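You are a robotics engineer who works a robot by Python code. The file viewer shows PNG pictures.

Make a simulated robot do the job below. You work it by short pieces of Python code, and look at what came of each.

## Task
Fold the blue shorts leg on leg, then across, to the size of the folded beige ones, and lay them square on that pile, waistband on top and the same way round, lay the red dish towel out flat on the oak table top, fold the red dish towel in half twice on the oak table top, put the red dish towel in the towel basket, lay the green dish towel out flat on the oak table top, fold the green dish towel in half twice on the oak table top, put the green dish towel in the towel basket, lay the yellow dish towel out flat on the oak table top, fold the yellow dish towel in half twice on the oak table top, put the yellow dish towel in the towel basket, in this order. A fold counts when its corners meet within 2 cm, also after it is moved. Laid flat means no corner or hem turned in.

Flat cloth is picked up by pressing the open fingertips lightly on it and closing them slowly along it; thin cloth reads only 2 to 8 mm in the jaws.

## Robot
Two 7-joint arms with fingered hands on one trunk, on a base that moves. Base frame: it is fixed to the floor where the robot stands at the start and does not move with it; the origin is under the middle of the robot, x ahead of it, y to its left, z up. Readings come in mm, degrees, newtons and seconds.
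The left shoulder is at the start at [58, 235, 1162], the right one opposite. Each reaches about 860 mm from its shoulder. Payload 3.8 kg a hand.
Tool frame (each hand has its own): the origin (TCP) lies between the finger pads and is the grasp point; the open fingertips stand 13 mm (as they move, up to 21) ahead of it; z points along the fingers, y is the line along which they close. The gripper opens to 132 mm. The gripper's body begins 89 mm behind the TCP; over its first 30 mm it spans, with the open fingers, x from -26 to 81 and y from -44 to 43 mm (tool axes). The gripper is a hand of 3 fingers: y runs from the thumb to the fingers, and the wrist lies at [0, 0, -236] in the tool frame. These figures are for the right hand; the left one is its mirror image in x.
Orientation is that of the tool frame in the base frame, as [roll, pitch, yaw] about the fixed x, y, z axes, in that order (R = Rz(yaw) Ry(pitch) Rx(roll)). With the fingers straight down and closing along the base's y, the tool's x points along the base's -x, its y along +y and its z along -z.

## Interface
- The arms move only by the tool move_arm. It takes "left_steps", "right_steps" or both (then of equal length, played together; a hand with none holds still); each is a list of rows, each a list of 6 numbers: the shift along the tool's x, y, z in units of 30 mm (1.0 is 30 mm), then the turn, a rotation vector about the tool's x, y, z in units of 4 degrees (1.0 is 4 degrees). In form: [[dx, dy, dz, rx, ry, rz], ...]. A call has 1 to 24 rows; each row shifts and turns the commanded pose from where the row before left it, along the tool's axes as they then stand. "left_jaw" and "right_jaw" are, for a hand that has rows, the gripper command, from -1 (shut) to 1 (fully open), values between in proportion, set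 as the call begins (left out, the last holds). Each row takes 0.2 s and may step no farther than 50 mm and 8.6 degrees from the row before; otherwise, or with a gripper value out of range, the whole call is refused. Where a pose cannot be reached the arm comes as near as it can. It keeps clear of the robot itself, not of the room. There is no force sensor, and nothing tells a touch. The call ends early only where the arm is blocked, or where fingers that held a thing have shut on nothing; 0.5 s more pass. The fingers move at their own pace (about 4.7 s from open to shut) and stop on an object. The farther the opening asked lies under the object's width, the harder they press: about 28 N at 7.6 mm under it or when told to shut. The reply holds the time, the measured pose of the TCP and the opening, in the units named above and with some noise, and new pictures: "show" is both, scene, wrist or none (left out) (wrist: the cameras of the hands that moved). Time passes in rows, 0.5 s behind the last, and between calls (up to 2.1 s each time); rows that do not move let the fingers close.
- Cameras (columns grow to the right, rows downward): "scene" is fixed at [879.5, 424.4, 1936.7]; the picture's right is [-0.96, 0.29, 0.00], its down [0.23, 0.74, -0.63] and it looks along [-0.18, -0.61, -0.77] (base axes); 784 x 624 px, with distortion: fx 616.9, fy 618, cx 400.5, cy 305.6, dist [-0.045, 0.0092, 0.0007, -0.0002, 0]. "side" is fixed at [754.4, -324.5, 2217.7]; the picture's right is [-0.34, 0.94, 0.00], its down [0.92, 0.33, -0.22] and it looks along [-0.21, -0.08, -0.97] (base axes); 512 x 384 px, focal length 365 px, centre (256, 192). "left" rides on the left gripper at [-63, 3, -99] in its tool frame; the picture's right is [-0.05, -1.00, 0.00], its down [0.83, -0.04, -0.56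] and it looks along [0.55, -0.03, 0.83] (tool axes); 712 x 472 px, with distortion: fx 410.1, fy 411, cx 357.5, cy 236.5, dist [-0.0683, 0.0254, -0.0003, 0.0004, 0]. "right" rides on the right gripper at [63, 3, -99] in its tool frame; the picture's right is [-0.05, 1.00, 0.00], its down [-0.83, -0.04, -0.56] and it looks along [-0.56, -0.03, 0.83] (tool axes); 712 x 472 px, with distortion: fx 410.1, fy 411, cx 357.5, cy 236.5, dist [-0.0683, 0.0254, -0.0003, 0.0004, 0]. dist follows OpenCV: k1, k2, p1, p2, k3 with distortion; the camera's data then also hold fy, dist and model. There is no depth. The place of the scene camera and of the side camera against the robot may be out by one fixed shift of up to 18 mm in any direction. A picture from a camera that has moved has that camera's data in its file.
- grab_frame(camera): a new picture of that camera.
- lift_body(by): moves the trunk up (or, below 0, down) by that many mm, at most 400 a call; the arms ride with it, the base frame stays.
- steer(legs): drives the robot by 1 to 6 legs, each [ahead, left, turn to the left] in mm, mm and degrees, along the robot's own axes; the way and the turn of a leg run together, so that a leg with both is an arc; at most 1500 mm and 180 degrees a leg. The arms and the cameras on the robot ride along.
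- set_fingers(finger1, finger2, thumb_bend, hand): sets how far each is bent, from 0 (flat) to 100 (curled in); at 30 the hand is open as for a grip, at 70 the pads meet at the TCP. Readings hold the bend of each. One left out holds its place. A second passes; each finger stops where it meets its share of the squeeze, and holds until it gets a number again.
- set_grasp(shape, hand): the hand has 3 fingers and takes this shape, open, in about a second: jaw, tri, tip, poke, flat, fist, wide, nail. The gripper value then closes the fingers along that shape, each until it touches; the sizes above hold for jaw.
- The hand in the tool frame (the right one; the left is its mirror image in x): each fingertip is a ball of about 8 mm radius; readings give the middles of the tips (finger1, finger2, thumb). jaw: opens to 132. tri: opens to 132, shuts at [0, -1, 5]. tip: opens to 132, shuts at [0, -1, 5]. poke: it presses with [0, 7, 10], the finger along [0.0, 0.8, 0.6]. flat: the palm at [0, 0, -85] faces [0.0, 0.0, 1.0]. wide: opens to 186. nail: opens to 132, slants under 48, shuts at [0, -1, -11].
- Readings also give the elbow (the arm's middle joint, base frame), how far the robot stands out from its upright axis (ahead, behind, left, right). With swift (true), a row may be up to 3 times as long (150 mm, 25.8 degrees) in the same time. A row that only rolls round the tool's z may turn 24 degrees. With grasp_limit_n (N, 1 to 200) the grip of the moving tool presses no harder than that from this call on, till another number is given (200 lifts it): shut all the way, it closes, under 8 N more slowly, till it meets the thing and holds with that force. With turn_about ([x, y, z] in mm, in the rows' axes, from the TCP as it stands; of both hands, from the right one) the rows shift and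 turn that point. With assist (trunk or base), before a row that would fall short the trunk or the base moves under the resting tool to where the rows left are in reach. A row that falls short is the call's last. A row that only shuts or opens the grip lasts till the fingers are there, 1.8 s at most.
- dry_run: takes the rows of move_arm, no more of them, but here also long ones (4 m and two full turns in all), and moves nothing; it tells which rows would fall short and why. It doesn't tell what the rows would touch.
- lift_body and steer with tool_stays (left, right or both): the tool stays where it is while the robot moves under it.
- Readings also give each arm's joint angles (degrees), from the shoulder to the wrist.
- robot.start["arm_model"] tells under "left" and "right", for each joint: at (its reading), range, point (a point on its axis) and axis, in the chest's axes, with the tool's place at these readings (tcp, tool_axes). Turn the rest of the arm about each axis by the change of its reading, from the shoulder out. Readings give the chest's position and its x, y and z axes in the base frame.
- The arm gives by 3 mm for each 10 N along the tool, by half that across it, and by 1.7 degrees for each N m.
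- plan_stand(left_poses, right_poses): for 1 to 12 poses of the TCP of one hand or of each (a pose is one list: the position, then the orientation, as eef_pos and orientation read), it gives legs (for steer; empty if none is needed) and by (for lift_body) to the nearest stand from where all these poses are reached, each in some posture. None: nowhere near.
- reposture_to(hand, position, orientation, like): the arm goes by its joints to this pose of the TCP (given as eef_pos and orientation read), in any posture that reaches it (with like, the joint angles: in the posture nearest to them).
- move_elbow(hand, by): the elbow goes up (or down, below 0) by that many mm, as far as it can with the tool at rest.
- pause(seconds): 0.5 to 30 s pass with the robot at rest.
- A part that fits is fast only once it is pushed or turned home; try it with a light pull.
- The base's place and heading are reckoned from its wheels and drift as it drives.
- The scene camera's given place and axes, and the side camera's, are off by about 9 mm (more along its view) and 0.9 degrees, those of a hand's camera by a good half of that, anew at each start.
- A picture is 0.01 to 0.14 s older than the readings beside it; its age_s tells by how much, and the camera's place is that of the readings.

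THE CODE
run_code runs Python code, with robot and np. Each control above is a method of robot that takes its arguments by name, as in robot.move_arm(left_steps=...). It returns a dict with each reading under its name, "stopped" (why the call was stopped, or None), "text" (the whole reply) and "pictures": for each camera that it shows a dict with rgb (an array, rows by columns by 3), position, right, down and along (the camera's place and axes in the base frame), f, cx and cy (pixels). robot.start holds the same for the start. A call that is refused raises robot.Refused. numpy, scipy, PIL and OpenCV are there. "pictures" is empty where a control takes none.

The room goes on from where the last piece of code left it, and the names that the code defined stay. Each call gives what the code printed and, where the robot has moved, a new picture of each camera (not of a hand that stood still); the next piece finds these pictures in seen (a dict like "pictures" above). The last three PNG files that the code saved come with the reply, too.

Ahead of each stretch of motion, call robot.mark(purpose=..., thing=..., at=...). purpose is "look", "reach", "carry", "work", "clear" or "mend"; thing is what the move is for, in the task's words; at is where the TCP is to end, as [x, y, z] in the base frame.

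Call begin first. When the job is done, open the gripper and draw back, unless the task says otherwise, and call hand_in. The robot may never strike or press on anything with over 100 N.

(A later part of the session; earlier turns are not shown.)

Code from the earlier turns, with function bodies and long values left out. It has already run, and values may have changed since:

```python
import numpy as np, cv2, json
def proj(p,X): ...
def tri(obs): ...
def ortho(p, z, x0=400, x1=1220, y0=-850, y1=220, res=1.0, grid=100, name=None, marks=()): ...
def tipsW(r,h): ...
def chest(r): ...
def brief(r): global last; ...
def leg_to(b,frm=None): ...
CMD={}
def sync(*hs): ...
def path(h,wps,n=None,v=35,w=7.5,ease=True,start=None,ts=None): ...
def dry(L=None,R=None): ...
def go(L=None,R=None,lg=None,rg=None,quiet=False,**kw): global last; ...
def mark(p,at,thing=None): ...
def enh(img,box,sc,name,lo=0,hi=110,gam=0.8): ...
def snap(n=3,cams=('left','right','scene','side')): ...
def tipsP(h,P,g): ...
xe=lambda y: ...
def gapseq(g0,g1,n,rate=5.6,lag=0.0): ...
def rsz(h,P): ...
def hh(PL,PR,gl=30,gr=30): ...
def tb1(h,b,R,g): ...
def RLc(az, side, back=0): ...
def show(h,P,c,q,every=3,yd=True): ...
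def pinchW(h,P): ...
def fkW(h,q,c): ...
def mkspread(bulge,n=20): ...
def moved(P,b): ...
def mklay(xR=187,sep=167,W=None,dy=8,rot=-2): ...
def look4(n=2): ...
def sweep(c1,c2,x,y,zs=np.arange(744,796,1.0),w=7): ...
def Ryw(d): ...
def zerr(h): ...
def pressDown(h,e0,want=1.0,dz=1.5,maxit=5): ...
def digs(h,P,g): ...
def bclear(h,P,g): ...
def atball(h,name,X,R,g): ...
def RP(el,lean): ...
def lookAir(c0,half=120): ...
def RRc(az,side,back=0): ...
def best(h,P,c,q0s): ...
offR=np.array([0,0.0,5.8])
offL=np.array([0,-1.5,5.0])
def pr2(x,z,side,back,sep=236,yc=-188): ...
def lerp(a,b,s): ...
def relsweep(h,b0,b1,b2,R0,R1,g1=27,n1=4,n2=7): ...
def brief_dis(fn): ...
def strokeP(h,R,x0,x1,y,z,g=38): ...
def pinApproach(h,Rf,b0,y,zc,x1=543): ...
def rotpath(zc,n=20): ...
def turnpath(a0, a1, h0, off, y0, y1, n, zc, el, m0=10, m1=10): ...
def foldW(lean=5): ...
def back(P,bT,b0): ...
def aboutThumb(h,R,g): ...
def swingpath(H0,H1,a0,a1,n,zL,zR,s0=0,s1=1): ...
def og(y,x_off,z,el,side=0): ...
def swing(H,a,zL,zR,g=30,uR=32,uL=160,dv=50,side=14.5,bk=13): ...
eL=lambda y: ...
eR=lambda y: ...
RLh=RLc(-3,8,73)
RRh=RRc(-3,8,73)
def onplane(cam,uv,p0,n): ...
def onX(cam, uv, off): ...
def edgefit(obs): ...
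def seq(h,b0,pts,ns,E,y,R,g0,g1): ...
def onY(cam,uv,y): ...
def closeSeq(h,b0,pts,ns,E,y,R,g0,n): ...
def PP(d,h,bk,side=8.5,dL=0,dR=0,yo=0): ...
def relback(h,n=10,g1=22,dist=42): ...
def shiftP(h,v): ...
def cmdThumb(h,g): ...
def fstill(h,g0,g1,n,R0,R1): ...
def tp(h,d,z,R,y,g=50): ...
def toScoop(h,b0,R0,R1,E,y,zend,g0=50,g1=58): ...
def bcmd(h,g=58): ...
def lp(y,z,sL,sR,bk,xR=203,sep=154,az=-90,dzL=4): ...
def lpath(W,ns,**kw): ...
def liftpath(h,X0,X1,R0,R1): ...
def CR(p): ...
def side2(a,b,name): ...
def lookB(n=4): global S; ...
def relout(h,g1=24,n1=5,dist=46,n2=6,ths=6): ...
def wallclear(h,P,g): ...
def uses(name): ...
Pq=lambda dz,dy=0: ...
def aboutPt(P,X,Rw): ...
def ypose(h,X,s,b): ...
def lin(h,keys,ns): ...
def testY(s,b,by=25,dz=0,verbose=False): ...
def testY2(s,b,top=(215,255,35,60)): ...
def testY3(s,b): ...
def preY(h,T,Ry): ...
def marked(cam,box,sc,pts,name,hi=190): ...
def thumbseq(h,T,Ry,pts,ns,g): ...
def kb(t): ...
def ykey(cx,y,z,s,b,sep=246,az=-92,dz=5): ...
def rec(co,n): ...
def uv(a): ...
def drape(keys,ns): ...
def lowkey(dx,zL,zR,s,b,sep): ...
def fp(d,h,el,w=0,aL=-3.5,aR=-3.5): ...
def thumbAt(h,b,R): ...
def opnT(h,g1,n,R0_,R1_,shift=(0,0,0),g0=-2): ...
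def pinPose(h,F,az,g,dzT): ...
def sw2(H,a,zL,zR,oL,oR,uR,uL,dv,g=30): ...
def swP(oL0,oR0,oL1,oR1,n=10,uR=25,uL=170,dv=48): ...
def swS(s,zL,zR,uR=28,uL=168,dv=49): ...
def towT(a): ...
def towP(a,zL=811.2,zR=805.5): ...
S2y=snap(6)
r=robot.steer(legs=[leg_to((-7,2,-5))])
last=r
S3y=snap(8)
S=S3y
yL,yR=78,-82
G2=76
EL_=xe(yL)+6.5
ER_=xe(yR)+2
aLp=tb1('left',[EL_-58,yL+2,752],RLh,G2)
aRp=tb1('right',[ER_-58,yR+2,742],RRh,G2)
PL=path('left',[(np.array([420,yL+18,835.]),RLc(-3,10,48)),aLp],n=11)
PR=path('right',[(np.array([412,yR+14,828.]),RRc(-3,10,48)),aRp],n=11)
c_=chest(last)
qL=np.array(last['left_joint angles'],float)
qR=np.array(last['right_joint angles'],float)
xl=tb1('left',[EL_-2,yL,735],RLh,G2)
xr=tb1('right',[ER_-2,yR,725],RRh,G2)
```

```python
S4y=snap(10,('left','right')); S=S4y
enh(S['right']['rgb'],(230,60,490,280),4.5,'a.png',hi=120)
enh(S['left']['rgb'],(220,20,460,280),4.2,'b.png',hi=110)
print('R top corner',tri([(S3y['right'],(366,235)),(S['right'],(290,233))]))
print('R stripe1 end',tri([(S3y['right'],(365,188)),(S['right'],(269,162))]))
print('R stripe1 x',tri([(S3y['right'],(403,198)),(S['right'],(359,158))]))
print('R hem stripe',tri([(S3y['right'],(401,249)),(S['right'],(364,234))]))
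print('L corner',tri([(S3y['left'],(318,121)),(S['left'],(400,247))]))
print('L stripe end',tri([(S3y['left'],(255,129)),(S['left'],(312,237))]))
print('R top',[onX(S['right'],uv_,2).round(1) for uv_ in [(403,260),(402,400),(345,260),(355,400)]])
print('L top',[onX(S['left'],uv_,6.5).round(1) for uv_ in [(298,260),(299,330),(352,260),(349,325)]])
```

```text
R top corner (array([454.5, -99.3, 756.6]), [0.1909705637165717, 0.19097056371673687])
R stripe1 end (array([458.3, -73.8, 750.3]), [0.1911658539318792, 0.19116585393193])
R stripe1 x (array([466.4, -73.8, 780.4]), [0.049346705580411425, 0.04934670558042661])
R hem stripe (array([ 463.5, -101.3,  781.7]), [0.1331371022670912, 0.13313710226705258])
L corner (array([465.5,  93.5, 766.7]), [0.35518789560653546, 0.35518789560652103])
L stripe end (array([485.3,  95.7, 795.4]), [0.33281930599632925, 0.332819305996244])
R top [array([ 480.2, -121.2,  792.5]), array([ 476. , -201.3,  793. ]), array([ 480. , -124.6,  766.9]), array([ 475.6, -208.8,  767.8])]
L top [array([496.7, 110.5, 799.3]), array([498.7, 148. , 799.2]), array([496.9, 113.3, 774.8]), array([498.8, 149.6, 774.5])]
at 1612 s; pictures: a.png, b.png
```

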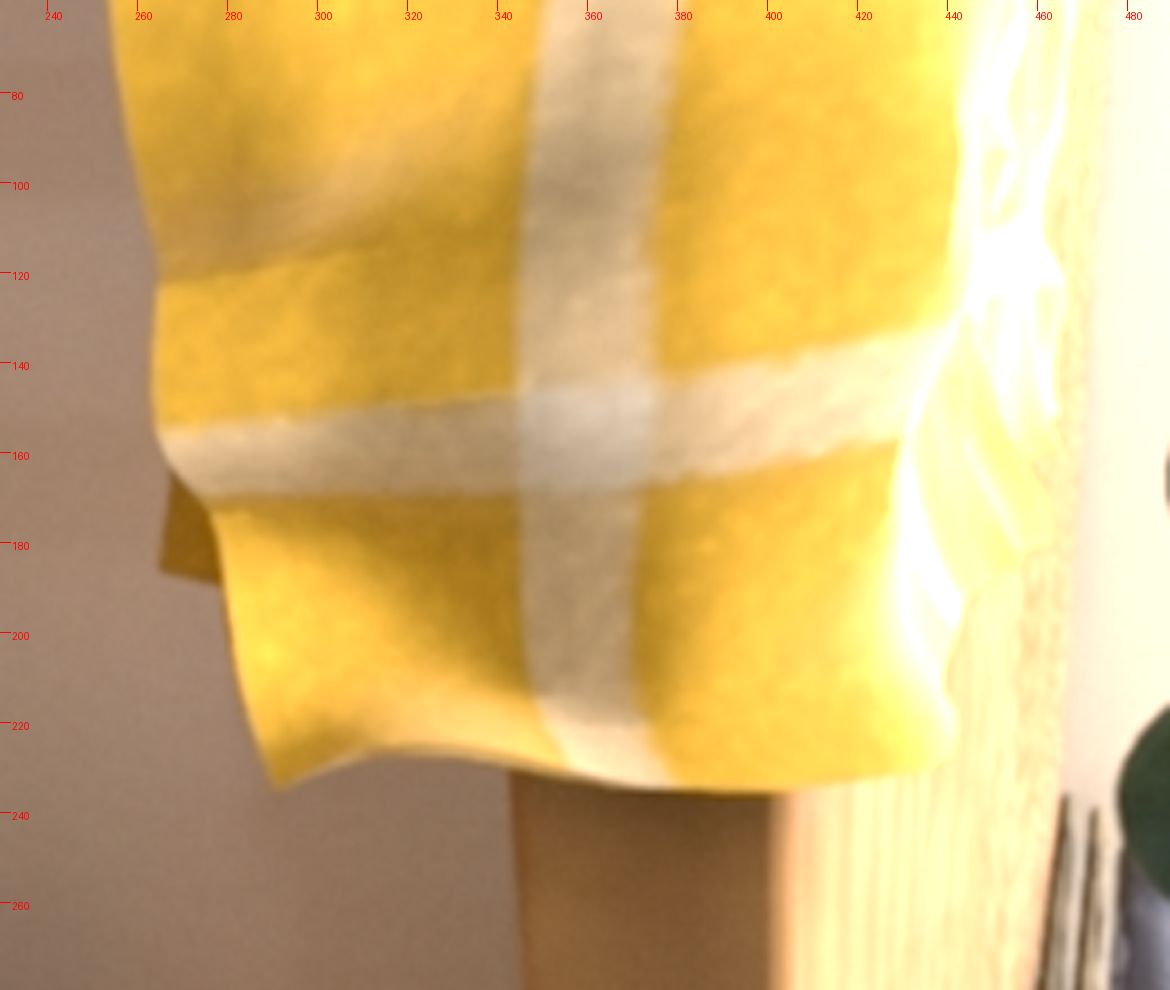

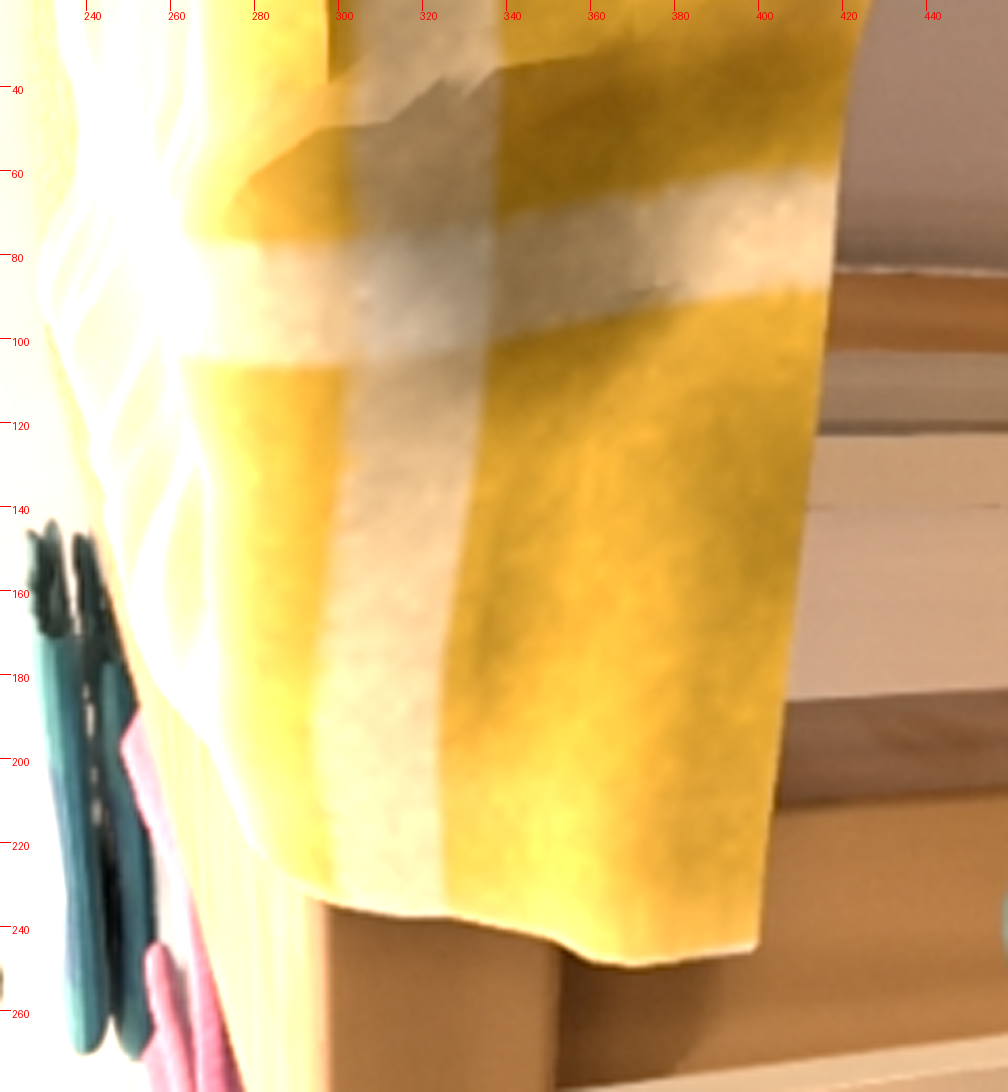

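```python
print(last['t'],tipsW(last,'left').round(1),tipsW(last,'right').round(1))
for off in(-22,-16,-10,-4,2): print(off,'BLcorner',onX(S4y['right'],(265,186),off).round(1),'Ledge',onX(S4y['left'],(408,180),off-4).round(1),onX(S4y['left'],(418,75),off-4).round(1))
print('L stripe3 end',tri([(S3y['left'],(315,2)),(S4y['left'],(417,75))]))
print(S4y['right']['position'],S4y['left']['position'],EL_,ER_)
```

```text
1612.5 [[462.4  66.9 839.6]
 [466.4  90.1 838.3]
 [435.9  80.5 750.4]] [[451.  -69.  830.1]
 [452.3 -91.7 829.2]
 [423.7 -79.6 741. ]]
-22 BLcorner [458.2 -83.  747.2] Ledge [462.   67.5 767.4] [460.3  33.9 767.8]
-16 BLcorner [464.  -85.6 743.4] Ledge [468.1  69.2 764.4] [466.3  34.  764.9]
-10 BLcorner [469.9 -88.2 739.7] Ledge [474.2  70.9 761.5] [472.3  34.1 762. ]
-4 BLcorner [475.8 -90.7 735.9] Ledge [480.3  72.7 758.6] [478.3  34.2 759.1]
2 BLcorner [481.6 -93.3 732.2] Ledge [486.4  74.4 755.6] [484.3  34.3 756.2]
L stripe3 end (array([468.8,  35.2, 763.7]), [1.2040921636800777, 1.204092163680081])
[339.  -31.  823.3] [339.   32.2 826.7] 495.056 482.236
at 1612 s; pictures: none, as the robot has not moved
```

```python
yL,yR=79,-73
EL_=xe(yL)+6.5; ER_=xe(yR)+2
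ptsL=[(-40,749),(-20,749),(-6,750),(-6,756),(-7,762),(-14,768),(-19,778),(-23,789),(-22,795)]
ptsR=[(-42,725),(-18,723),(3,724),(3,738),(-2,749),(-13,756),(-24,766),(-31,778),(-31,785)]
ns=[3,2,2,2,2,1,2,2,1]
PL=seq('left',tipsW(last,'left')[2],ptsL,ns,EL_,yL,RLh,76,64); PR=seq('right',tipsW(last,'right')[2],ptsR,ns,ER_,yR,RRh,76,86)
print(rsz('left',PL),rsz('right',PR),hh(PL,PR,64,86))
print([tipsP('right',p,86)[:,[0,2]].round(0).tolist() for p in PR[5:8]],[tipsP('left',p,64)[:,[0,2]].round(0).tolist() for p in PL[5:8]])
if dry(PL,PR):
    mark('reach',PR[-1][0])
    go(PL[:11],PR[:11],lg=64,rg=86,quiet=True)
    print(tipsW(last,'left').round(1),tipsW(last,'right').round(1))
```

```text
([6, 6, 6, 10, 10, 7, 7, 3, 3, 3, 3, 9, 6, 6, 6, 6, 6], [0.0, 0.0, 0.0, 0.0, 0.0, 0.0, 0.0, 0.0, 0.0, 0.0, 0.0, 0.0, 0.0, 0.0, 0.0, 0.0, 0.0]) ([8, 7, 8, 12, 12, 11, 11, 7, 7, 6, 6, 13, 7, 7, 7, 7, 7], [0.0, 0.0, 0.0, 0.0, 0.0, 0.0, 0.0, 0.0, 0.0, 0.0, 0.0, 0.0, 0.0, 0.0, 0.0, 0.0, 0.0]) [17, 15, 13, 13, 13, 13, 13, 12, 11, 11, 11, 11, 11, 11, 12, 12, 12]
[[[504.0, 822.0], [506.0, 821.0], [475.0, 723.0]], [[515.0, 822.0], [517.0, 821.0], [485.0, 724.0]], [[515.0, 829.0], [517.0, 828.0], [485.0, 731.0]]] [[[503.0, 826.0], [508.0, 826.0], [482.0, 749.0]], [[510.0, 827.0], [515.0, 826.0], [489.0, 750.0]], [[510.0, 830.0], [515.0, 829.0], [489.0, 753.0]]]
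every row is in reach
  err left [ 0.   0.4 -0.8] [-0.   0.3  0. ] gap 64.0 tipz [839.3 837.2 760. ]
  err right [ 0.8 -0.2 -0.5] [ 0.1  0.1 -0.1] gap 84.6 tipz [845.9 844.9 748.4]
[[510.   66.7 839.3]
 [514.5  89.3 837.2]
 [487.1  78.7 760. ]] [[511.  -62.6 845.9]
 [512.9 -86.6 844.9]
 [480.6 -72.8 748.4]]
at 1615 s; pictures: scene, right, left, side
```

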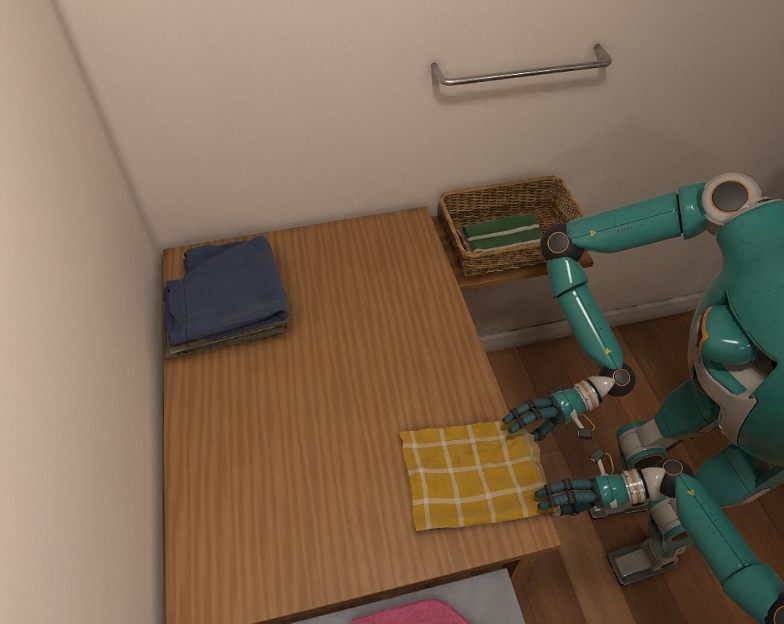

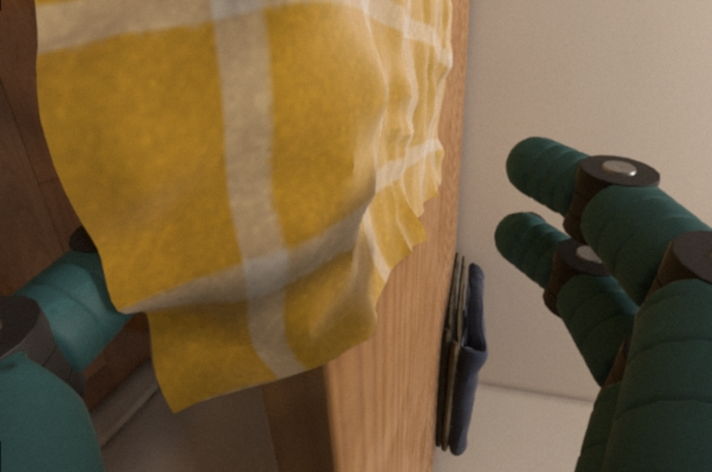

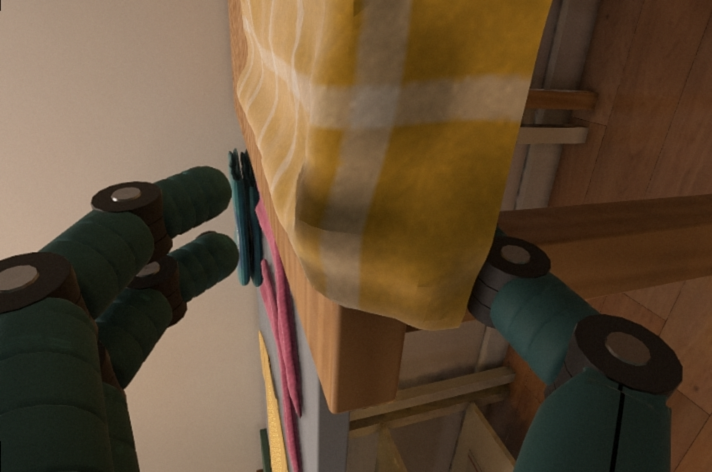

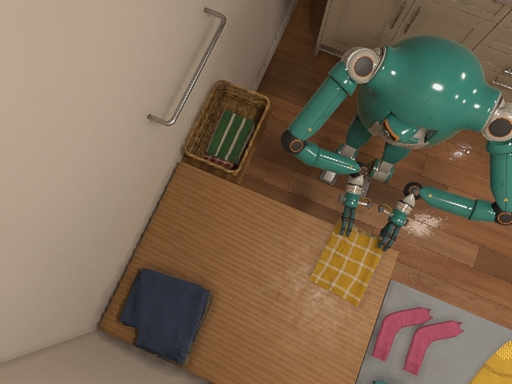

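```python
PL=seq('left',tipsW(last,'left')[2],ptsL[5:],[2,2,2,1],EL_,yL,RLh,64,40); PR=seq('right',tipsW(last,'right')[2],ptsR[5:],[2,2,2,1],ER_,yR,RRh,85,50)
print([tipsP('right',p,g)[:,[0,2]].round(0).tolist() for p,g in zip(PR,gapseq(85,50,7,lag=0.3))][::2])
print([tipsP('left',p,g)[:,[0,2]].round(0).tolist() for p,g in zip(PL,gapseq(64,40,7,lag=0.3))][::2])
go(PL,PR,lg=40,rg=50,quiet=True)
print(tipsW(last,'left').round(1),tipsW(last,'right').round(1))
```

```text
[[[503.0, 845.0], [505.0, 845.0], [475.0, 752.0]], [[489.0, 844.0], [490.0, 843.0], [464.0, 761.0]], [[476.0, 844.0], [478.0, 843.0], [455.0, 772.0]], [[470.0, 849.0], [472.0, 848.0], [451.0, 785.0]]]
[[[504.0, 837.0], [509.0, 836.0], [484.0, 764.0]], [[496.0, 836.0], [500.0, 835.0], [478.0, 773.0]], [[488.0, 838.0], [493.0, 837.0], [474.0, 783.0]], [[487.0, 849.0], [492.0, 848.0], [473.0, 795.0]]]
  err left [ 0.3 -0.3 -1. ] [-0.   0.3 -0.1] gap 41.3 tipz [848.6 846.8 793.2]
  err right [ 0.1  0.2 -0.1] [-0.   0.1 -0.1] gap 49.1 tipz [848.3 847.4 784.9]
[[488.2  66.2 848.6]
 [492.8  89.6 846.8]
 [472.3  78.8 793.2]] [[470.  -61.9 848.3]
 [473.6 -85.1 847.4]
 [451.1 -73.3 784.9]]
at 1617 s; pictures: scene, right, left, side
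```

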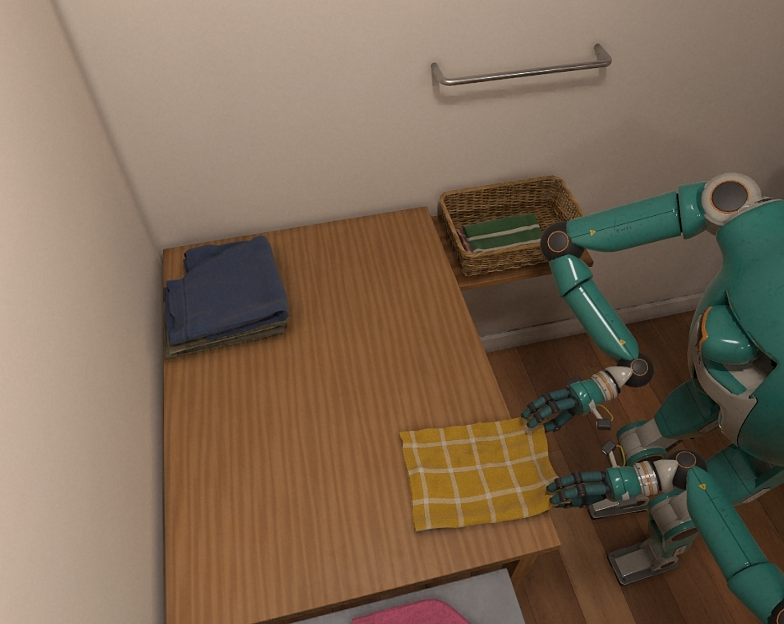

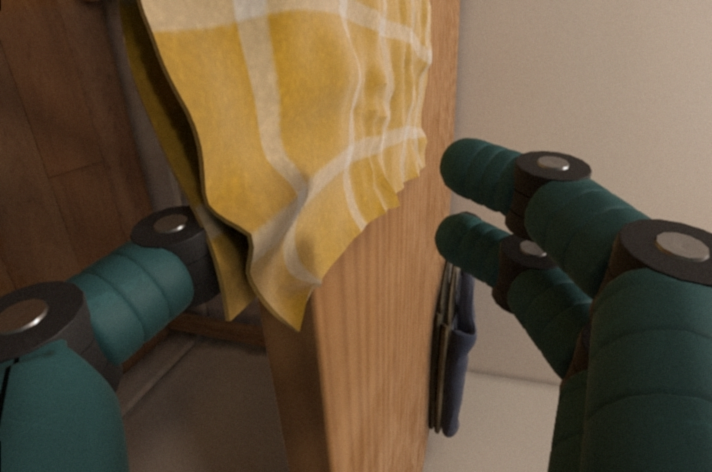

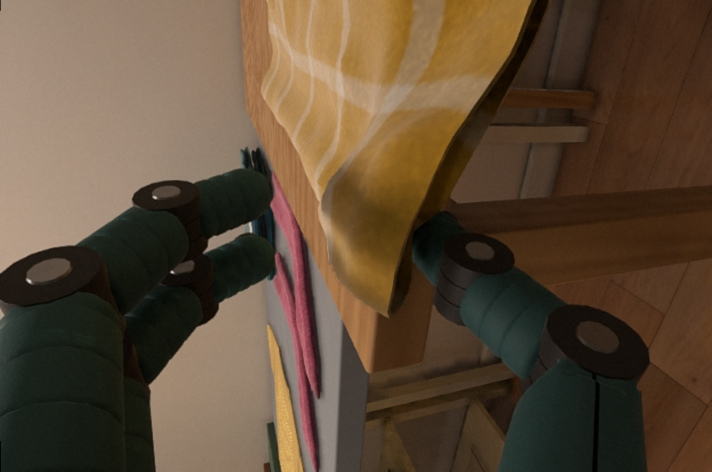

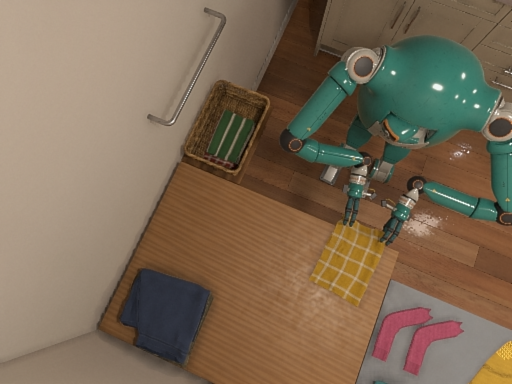

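```python
S=snap(10); 
enh(S['left']['rgb'],(290,80,530,350),4,'a.png',hi=130)
enh(S['right']['rgb'],(130,120,400,360),4,'b.png',hi=150)
_=ortho(S['side'],800,x0=400,x1=560,y0=-150,y1=160,res=0.28,grid=20,name='c.png')
for uv_ in [(389,315),(397,285),(404,255),(411,228),(425,195),(440,165),(408,290),(412,250),(430,215),(455,185)]: print('L',uv_,onY(S['left'],uv_,79).round(1))
for uv_ in [(228,320),(220,280),(210,240),(195,210),(299,331),(255,290),(250,240),(205,195)]: print('R',uv_,onY(S['right'],uv_,-73).round(1))
```

```text
L (389, 315) [437.6  79.  822. ]
L (397, 285) [449.1  79.  815.3]
L (404, 255) [464.3  79.  806.7]
L (411, 228) [482.8  79.  795.9]
L (425, 195) [515.8  79.  774.2]
L (440, 165) [565.8  79.  739.9]
L (408, 290) [446.3  79.  813.7]
L (412, 250) [466.9  79.  803. ]
L (430, 215) [493.   79.  783.7]
L (455, 185) [527.6  79.  753.1]
R (228, 320) [411.5 -73.  810.1]
R (220, 280) [422.7 -73.  800.6]
R (210, 240) [438.1 -73.  786.9]
R (195, 210) [453.5 -73.  770.3]
R (299, 331) [412.2 -73.  824.6]
R (255, 290) [421.4 -73.  810.2]
R (250, 240) [440.4 -73.  797.6]
R (205, 195) [464.4 -73.  765.9]
at 1617 s; pictures: a.png, b.png, c.png
```

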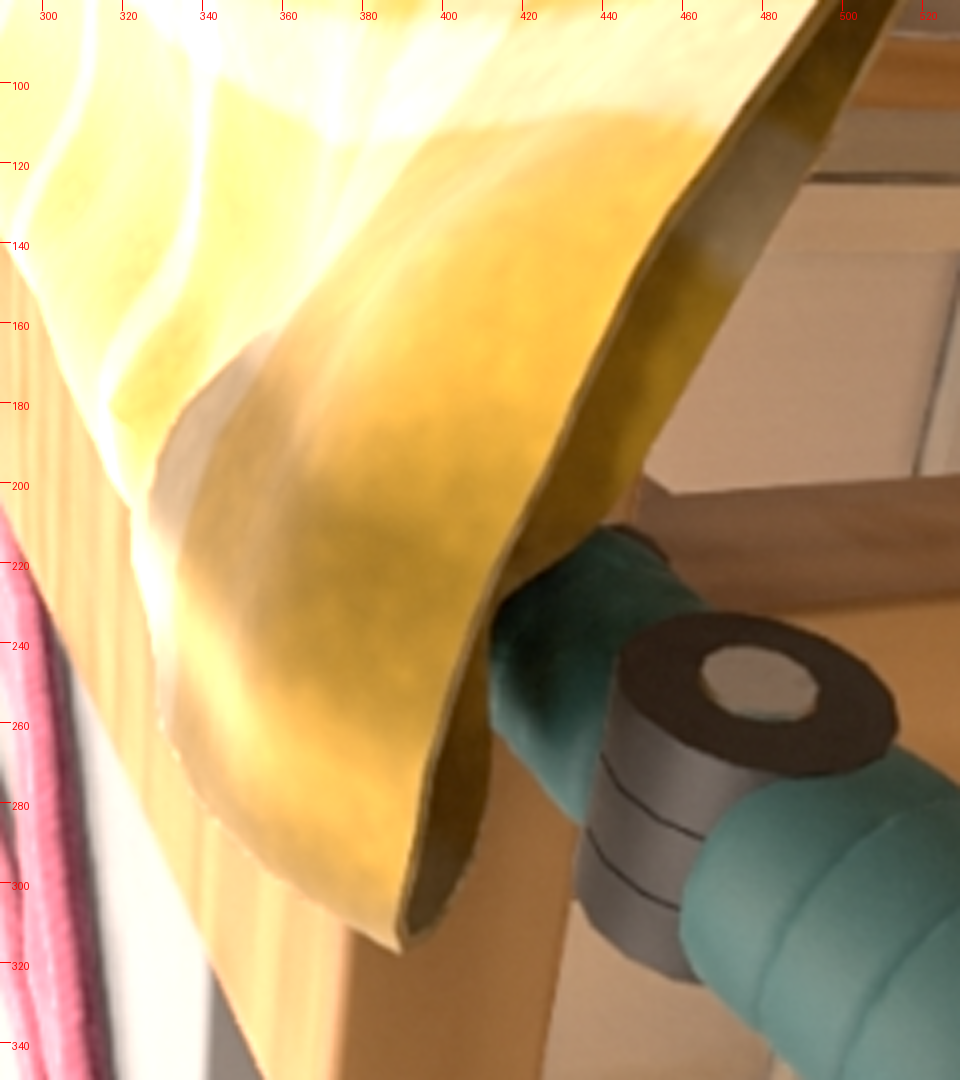

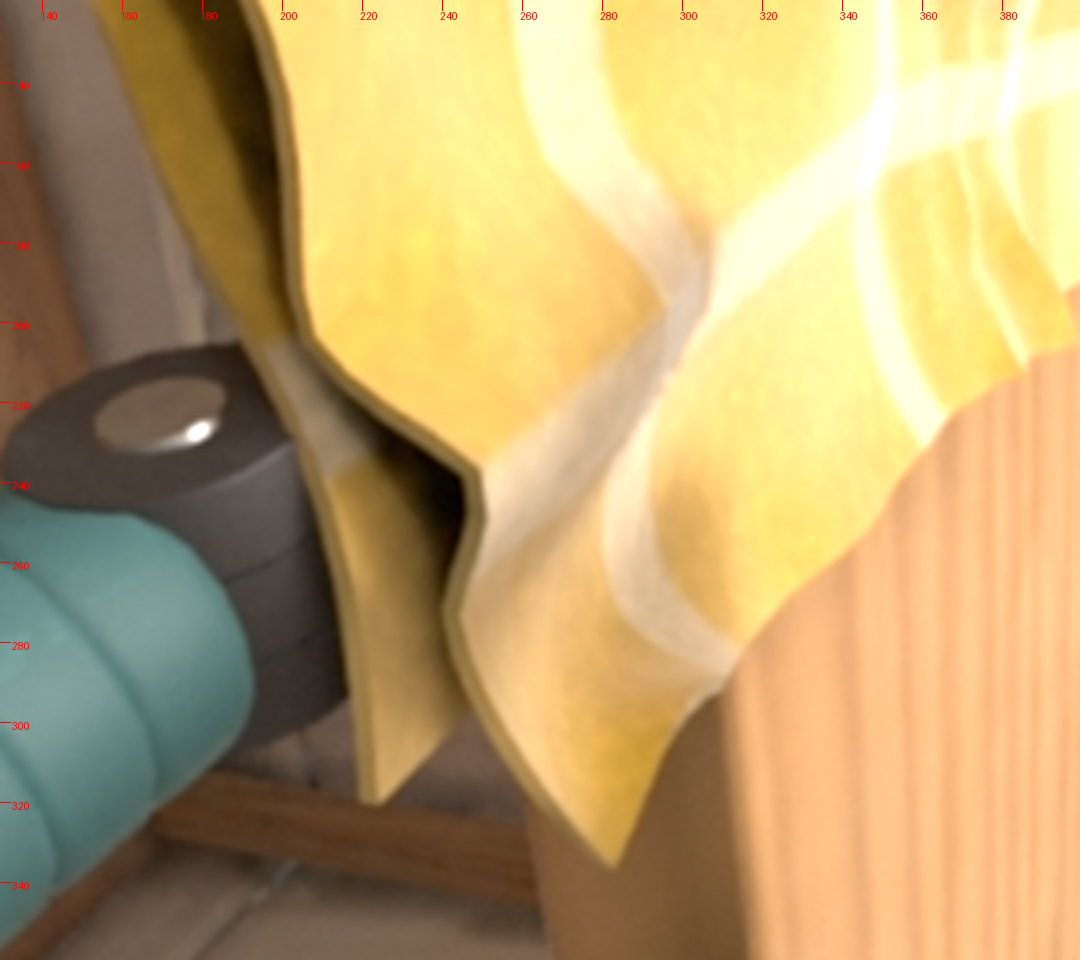

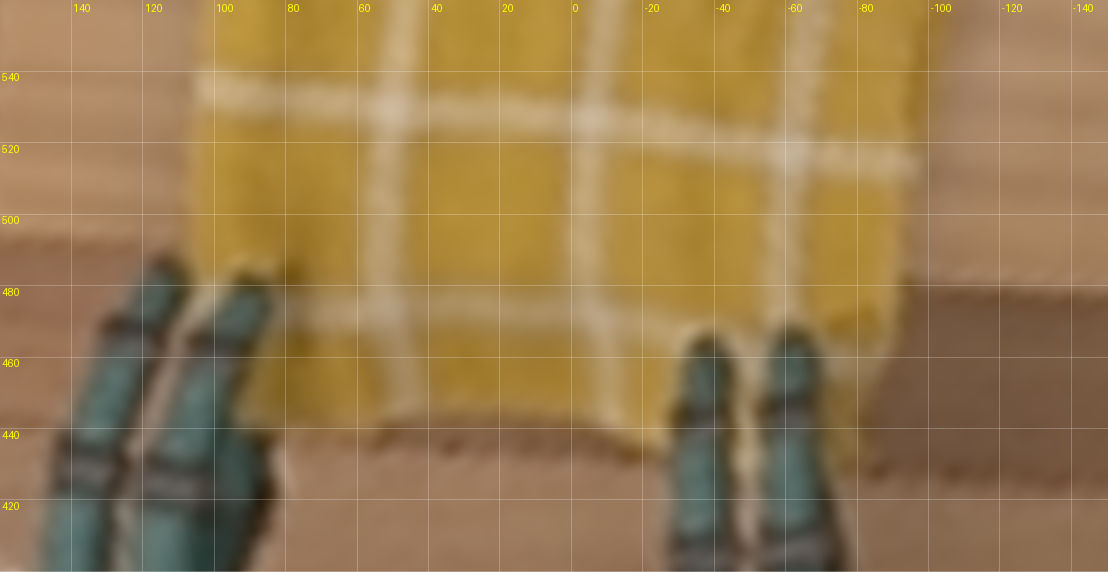

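```python
def closeSeq2(h,b1,R,g0,n):
    b0=tipsW(last,h)[2]; gs=gapseq(g0,-4,n,lag=0.3)
    return [tb1(h,lerp(b0,b1,min(1,(i+1)/5)),R,g) for i,g in enumerate(gs)]
PL=closeSeq2('left',[EL_-23,yL,799],RLh,41,12); PR=closeSeq2('right',[ER_-30,yR,790],RRh,49,12)
mark('work',PR[-1][0])
go(PL,PR,lg=-8,rg=-8)
print(last['left_fingertips'],last['right_fingertips'])
```

```text
t 1620.1 stopped None base [-7.5, 2.7, -5.0] chest [6.4, 1.7, 1146.8] trunk [-443.0, 39.0]
  left [470.1, 79.5, 805.7] [107.1, 2.4, 79.4] gap 0.0 q [ 54.  49. -85. 124. -35. -83. 104.] el [271. 409. 962.]
  right [450.3, -73.1, 797.0] [106.9, -2.3, 94.6] gap 0.0 q [  71.   35. -102.  117.  -27.  -93.  113.] el [ 275. -365.  982.]
  err left [ 0.5 -0.3 -0.7] [-0.   0.3  0. ] gap 0.0 tipz [809.9 809.3 799. ]
  err right [ 0.1  0.4 -0.4] [-0.   0.1 -0.1] gap 0.0 tipz [798.3 798.7 787.3]
[[-11.9, 5.8, 6.3], [11.9, 6.2, 6.1], [-0.2, -5.4, 5.4]] [[11.5, 2.6, 5.7], [-11.9, 4.3, 6.8], [-0.3, -8.6, 4.9]]
at 1620 s; pictures: scene, right, left, side
```

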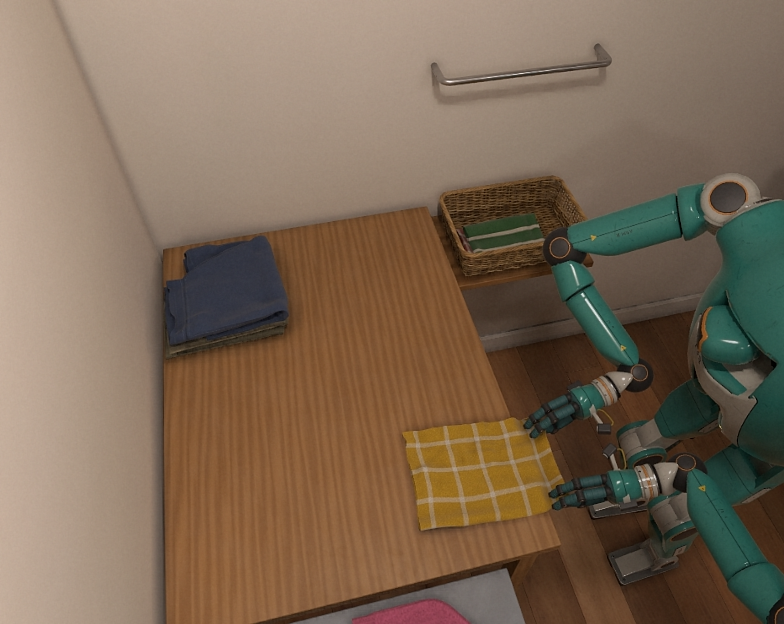

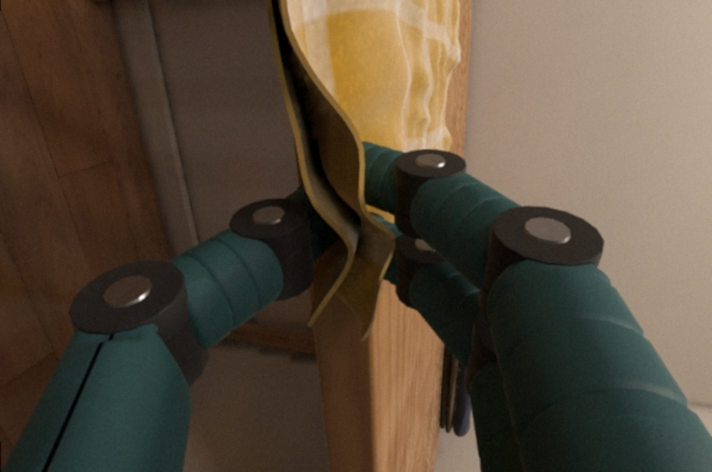

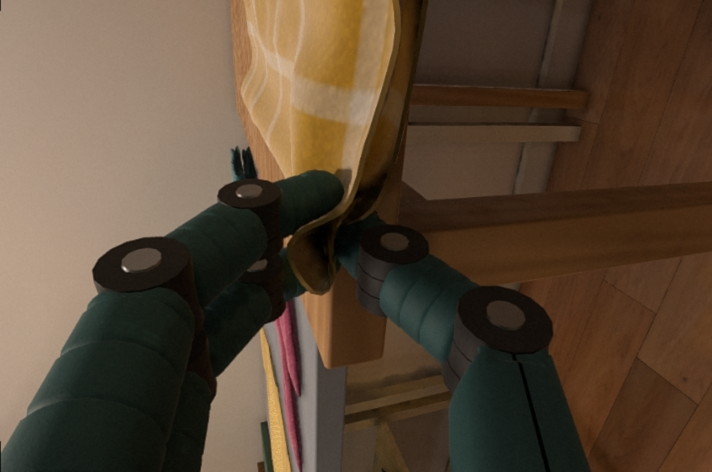

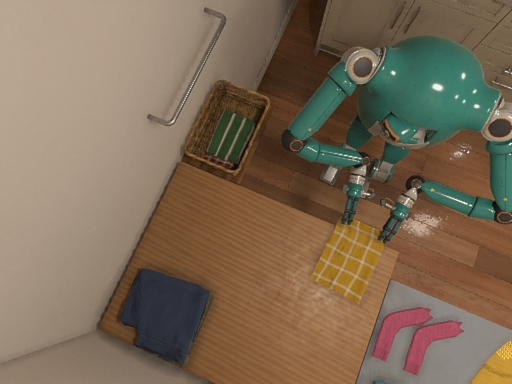

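```python
S=snap(10)
_=ortho(S['side'],803,x0=400,x1=760,y0=-160,y1=160,res=0.32,grid=20,name='c.png')
enh(S['left']['rgb'],(230,20,470,310),3.8,'a.png',hi=130)
enh(S['right']['rgb'],(230,60,470,350),3.8,'b.png',hi=150)
print(offL,offR,pinchW('left',CMD['left']),pinchW('right',CMD['right']))
for uv_ in [(300,232),(320,220),(345,205),(352,175)]: print('L',uv_,onY(S['left'],uv_,79).round(1))
for uv_ in [(356,240),(352,262),(340,285),(395,236),(365,215),(375,300)]: print('R',uv_,onY(S['right'],uv_,-73).round(1))
```

```text
[ 0.  -1.5  5. ] [0.  0.  5.8] [473.9  78.9 803.5] [455.7 -73.  795.7]
L (300, 232) [478.4  79.  814.9]
L (320, 220) [487.3  79.  806.6]
L (345, 205) [500.7  79.  794. ]
L (352, 175) [542.7  79.  778.2]
R (356, 240) [440.4 -73.  802.7]
R (352, 262) [430.3 -73.  805. ]
R (340, 285) [421.2 -73.  805.5]
R (395, 236) [444.5 -73.  811.8]
R (365, 215) [454.6 -73.  800.7]
R (375, 300) [418. -73. 814.]
at 1620 s; pictures: c.png, a.png, b.png
```

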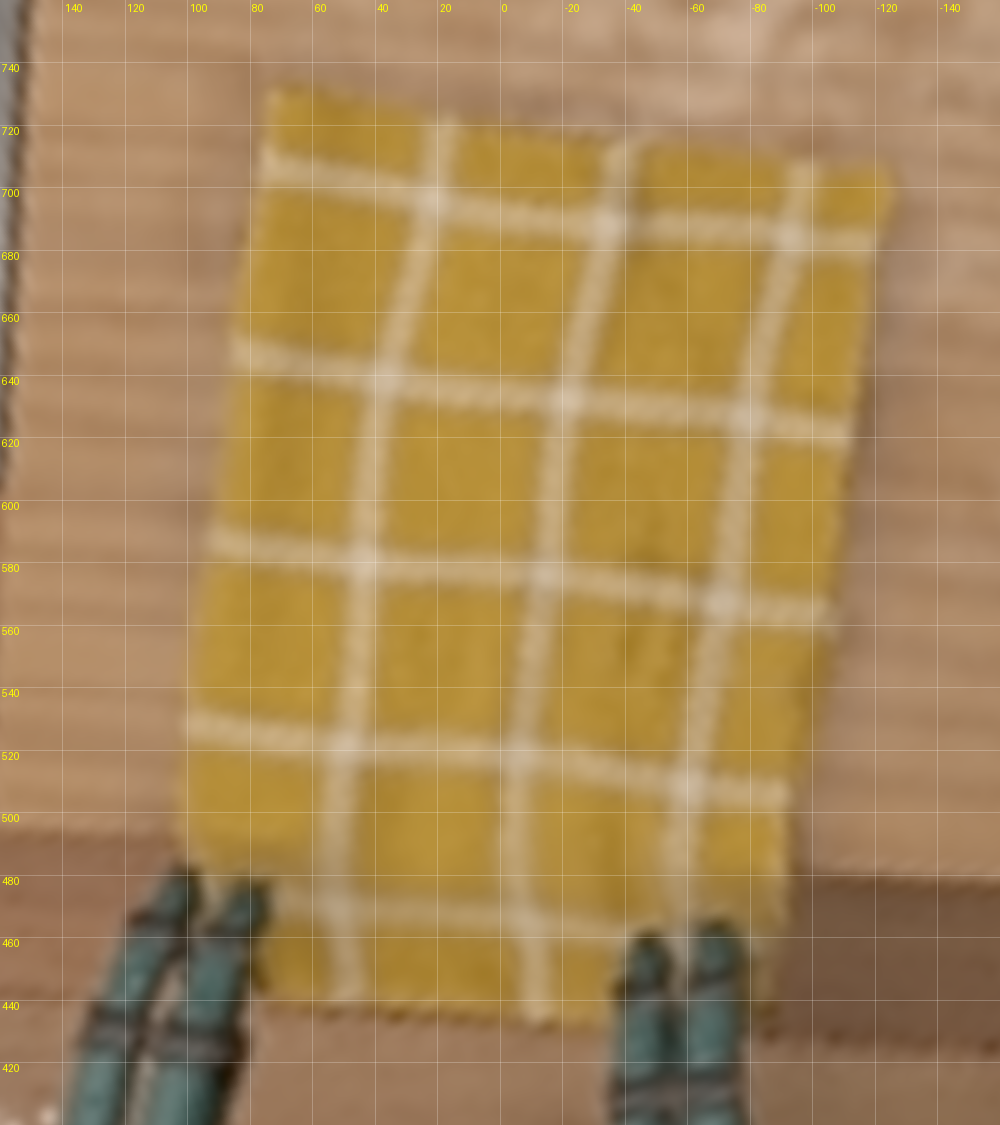

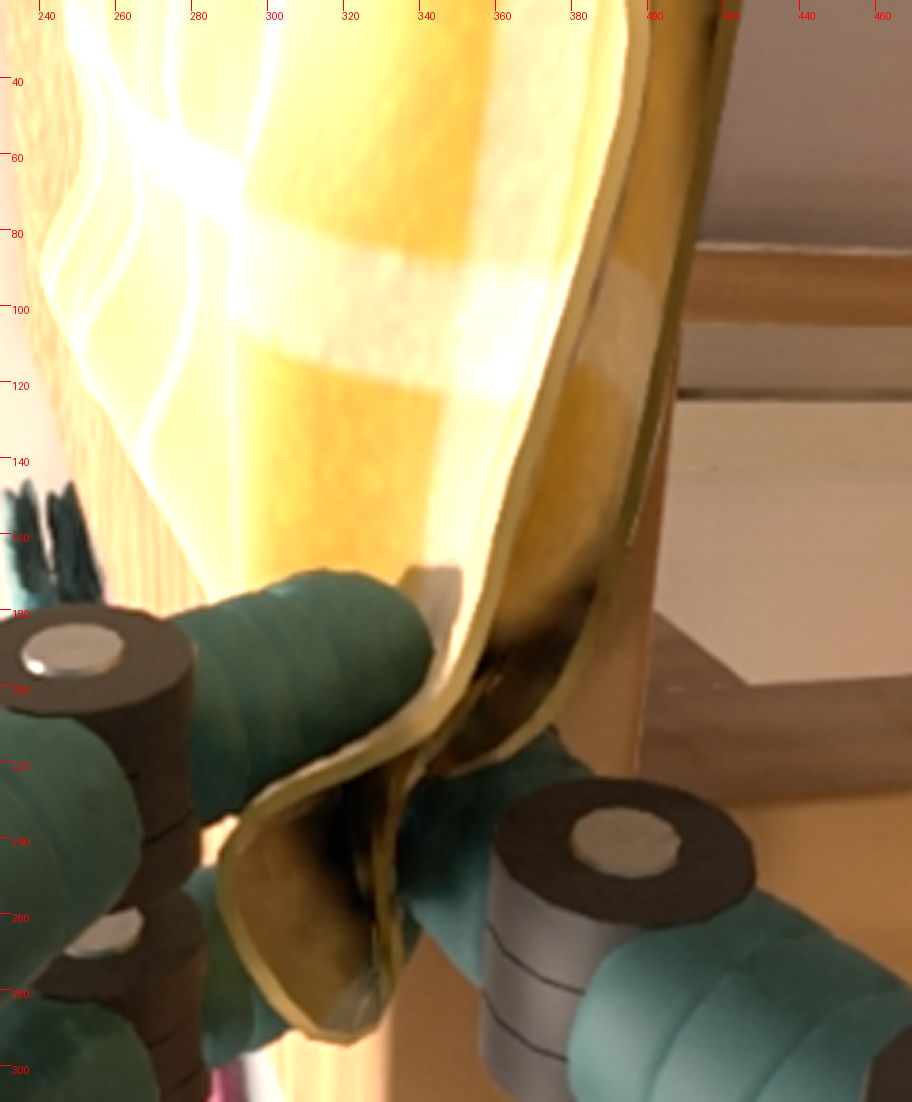

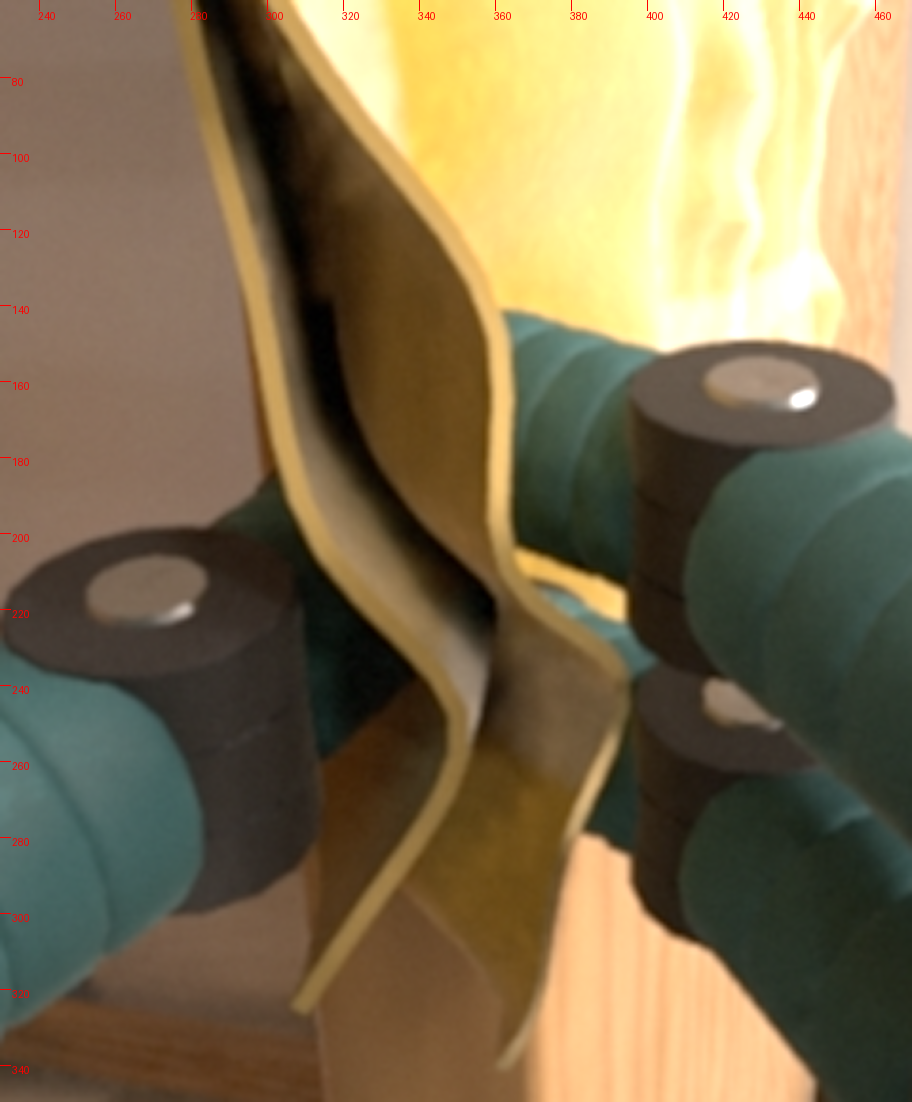

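```python
EL0=np.array([xe(81)+6.5,81,0]); ER0=np.array([xe(-76)+2,-76,0]); YO=-15
Wl=[PP(-10,30,69,dR=-2),PP(15,115,52),PP(20,210,39,yo=-6),PP(0,280,32,yo=-12),PP(-30,284,31,yo=YO)]
PL=path('left',[w[0] for w in Wl],n=17); PR=path('right',[w[1] for w in Wl],n=17)
print(rsz('left',PL),hh(PL,PR,0,0))
if dry(PL,PR):
    mark('work',PP(27,17,58,yo=YO)[1][0])
    go(PL,PR)
    print(last['left_fingertips'],last['right_fingertips'])
```

```text
([10, 20, 20, 20, 20, 20, 20, 20, 20, 20, 20, 21, 24, 22, 14, 18, 12], [1.3, 2.7, 3.8, 3.8, 3.8, 3.8, 3.2, 2.7, 2.7, 2.7, 2.7, 2.2, 1.9, 1.9, 1.9, 0.7, 0.3]) [16, 19, 20, 20, 19, 19, 19, 19, 19, 19, 19, 19, 19, 19, 19, 19, 19]
every row is in reach
t 1624.0 stopped None base [-7.5, 2.7, -5.0] chest [5.9, 1.4, 1148.1] trunk [-443.0, 39.0]
  left [464.2, 67.8, 1091.3] [148.8, 7.2, 82.4] gap 0.0 q [ 99.  62. -48. 127.  79. -96.  84.] el [ 348.  395. 1204.]
  right [450.0, -89.8, 1084.8] [148.4, -7.3, 91.7] gap 0.0 q [110.  58. -62. 124.  79. -88.  87.] el [ 290. -412. 1240.]
  err left [ 1.  -0.6 -0.7] [ 0.1  0.1 -0.2] gap 0.0 tipz [1091.6 1088.5 1085.7]
  err right [ 1.2  0.3 -0.2] [ 0.  -0.3  0.3] gap 0.0 tipz [1082.8 1079.8 1077.8]
[[-12.0, 7.4, 5.9], [11.1, 7.5, 6.2], [0.4, -3.8, 4.2]] [[11.5, 2.6, 5.7], [-11.9, 4.3, 6.8], [0.2, -6.4, 4.4]]
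at 1624 s; pictures: scene, right, left, side
```

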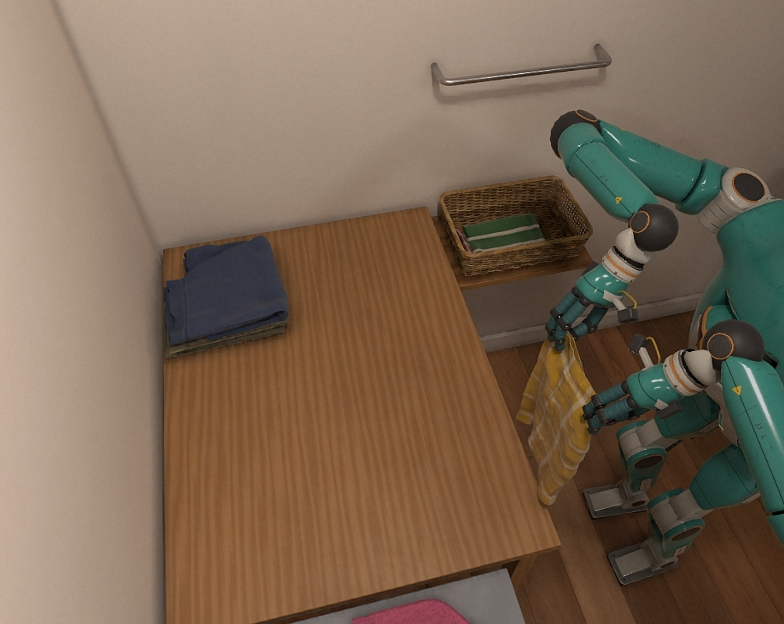

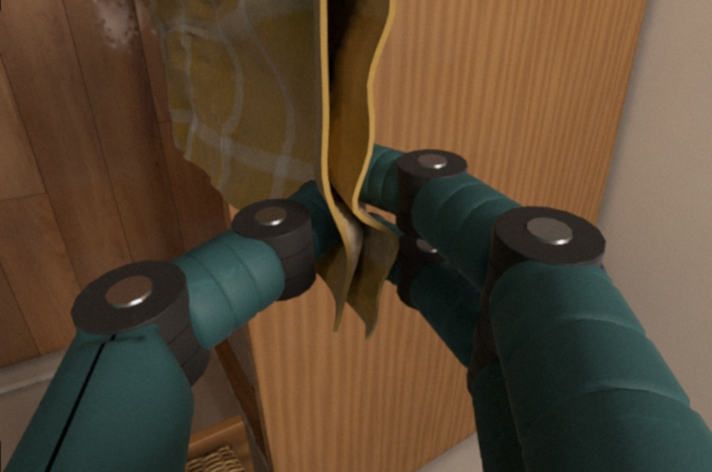

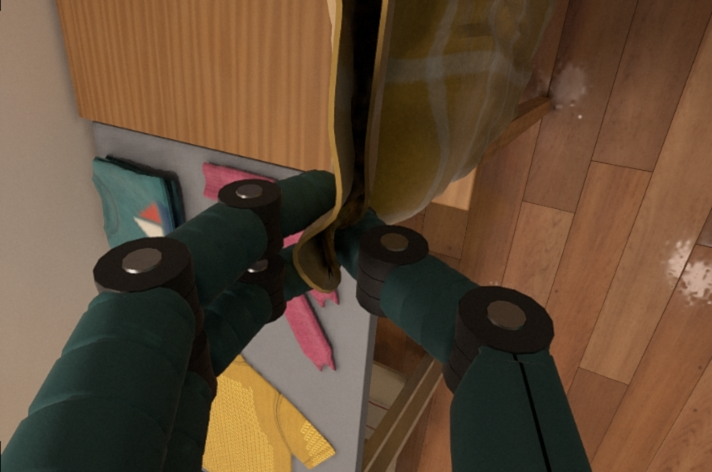

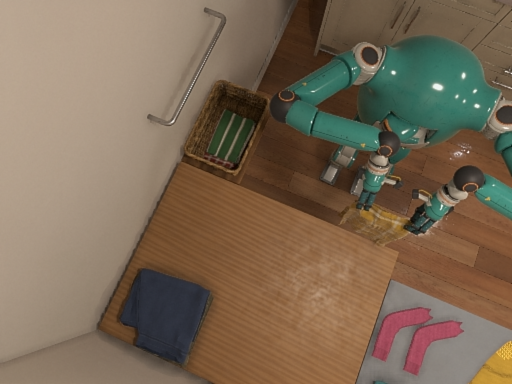

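```python
S=snap(8)
u0=np.array(proj(S['scene'],np.array([460,-10,950.]))).ravel(); print(u0)
enh(S['scene']['rgb'],(int(u0[0]-90),int(u0[1]-110),int(u0[0]+90),int(u0[1]+90)),5,'a.png',hi=200)
u1=np.array(proj(S['side'],np.array([460,-10,950.]))).ravel(); print(u1)
enh(S['side']['rgb'],(int(u1[0]-60),int(u1[1]-50),int(u1[0]+60),int(u1[1]+50)),8,'b.png',hi=200)
```

```text
[553.2 416.2]
[368.9 221.9]
at 1626 s; pictures: a.png, b.png
```

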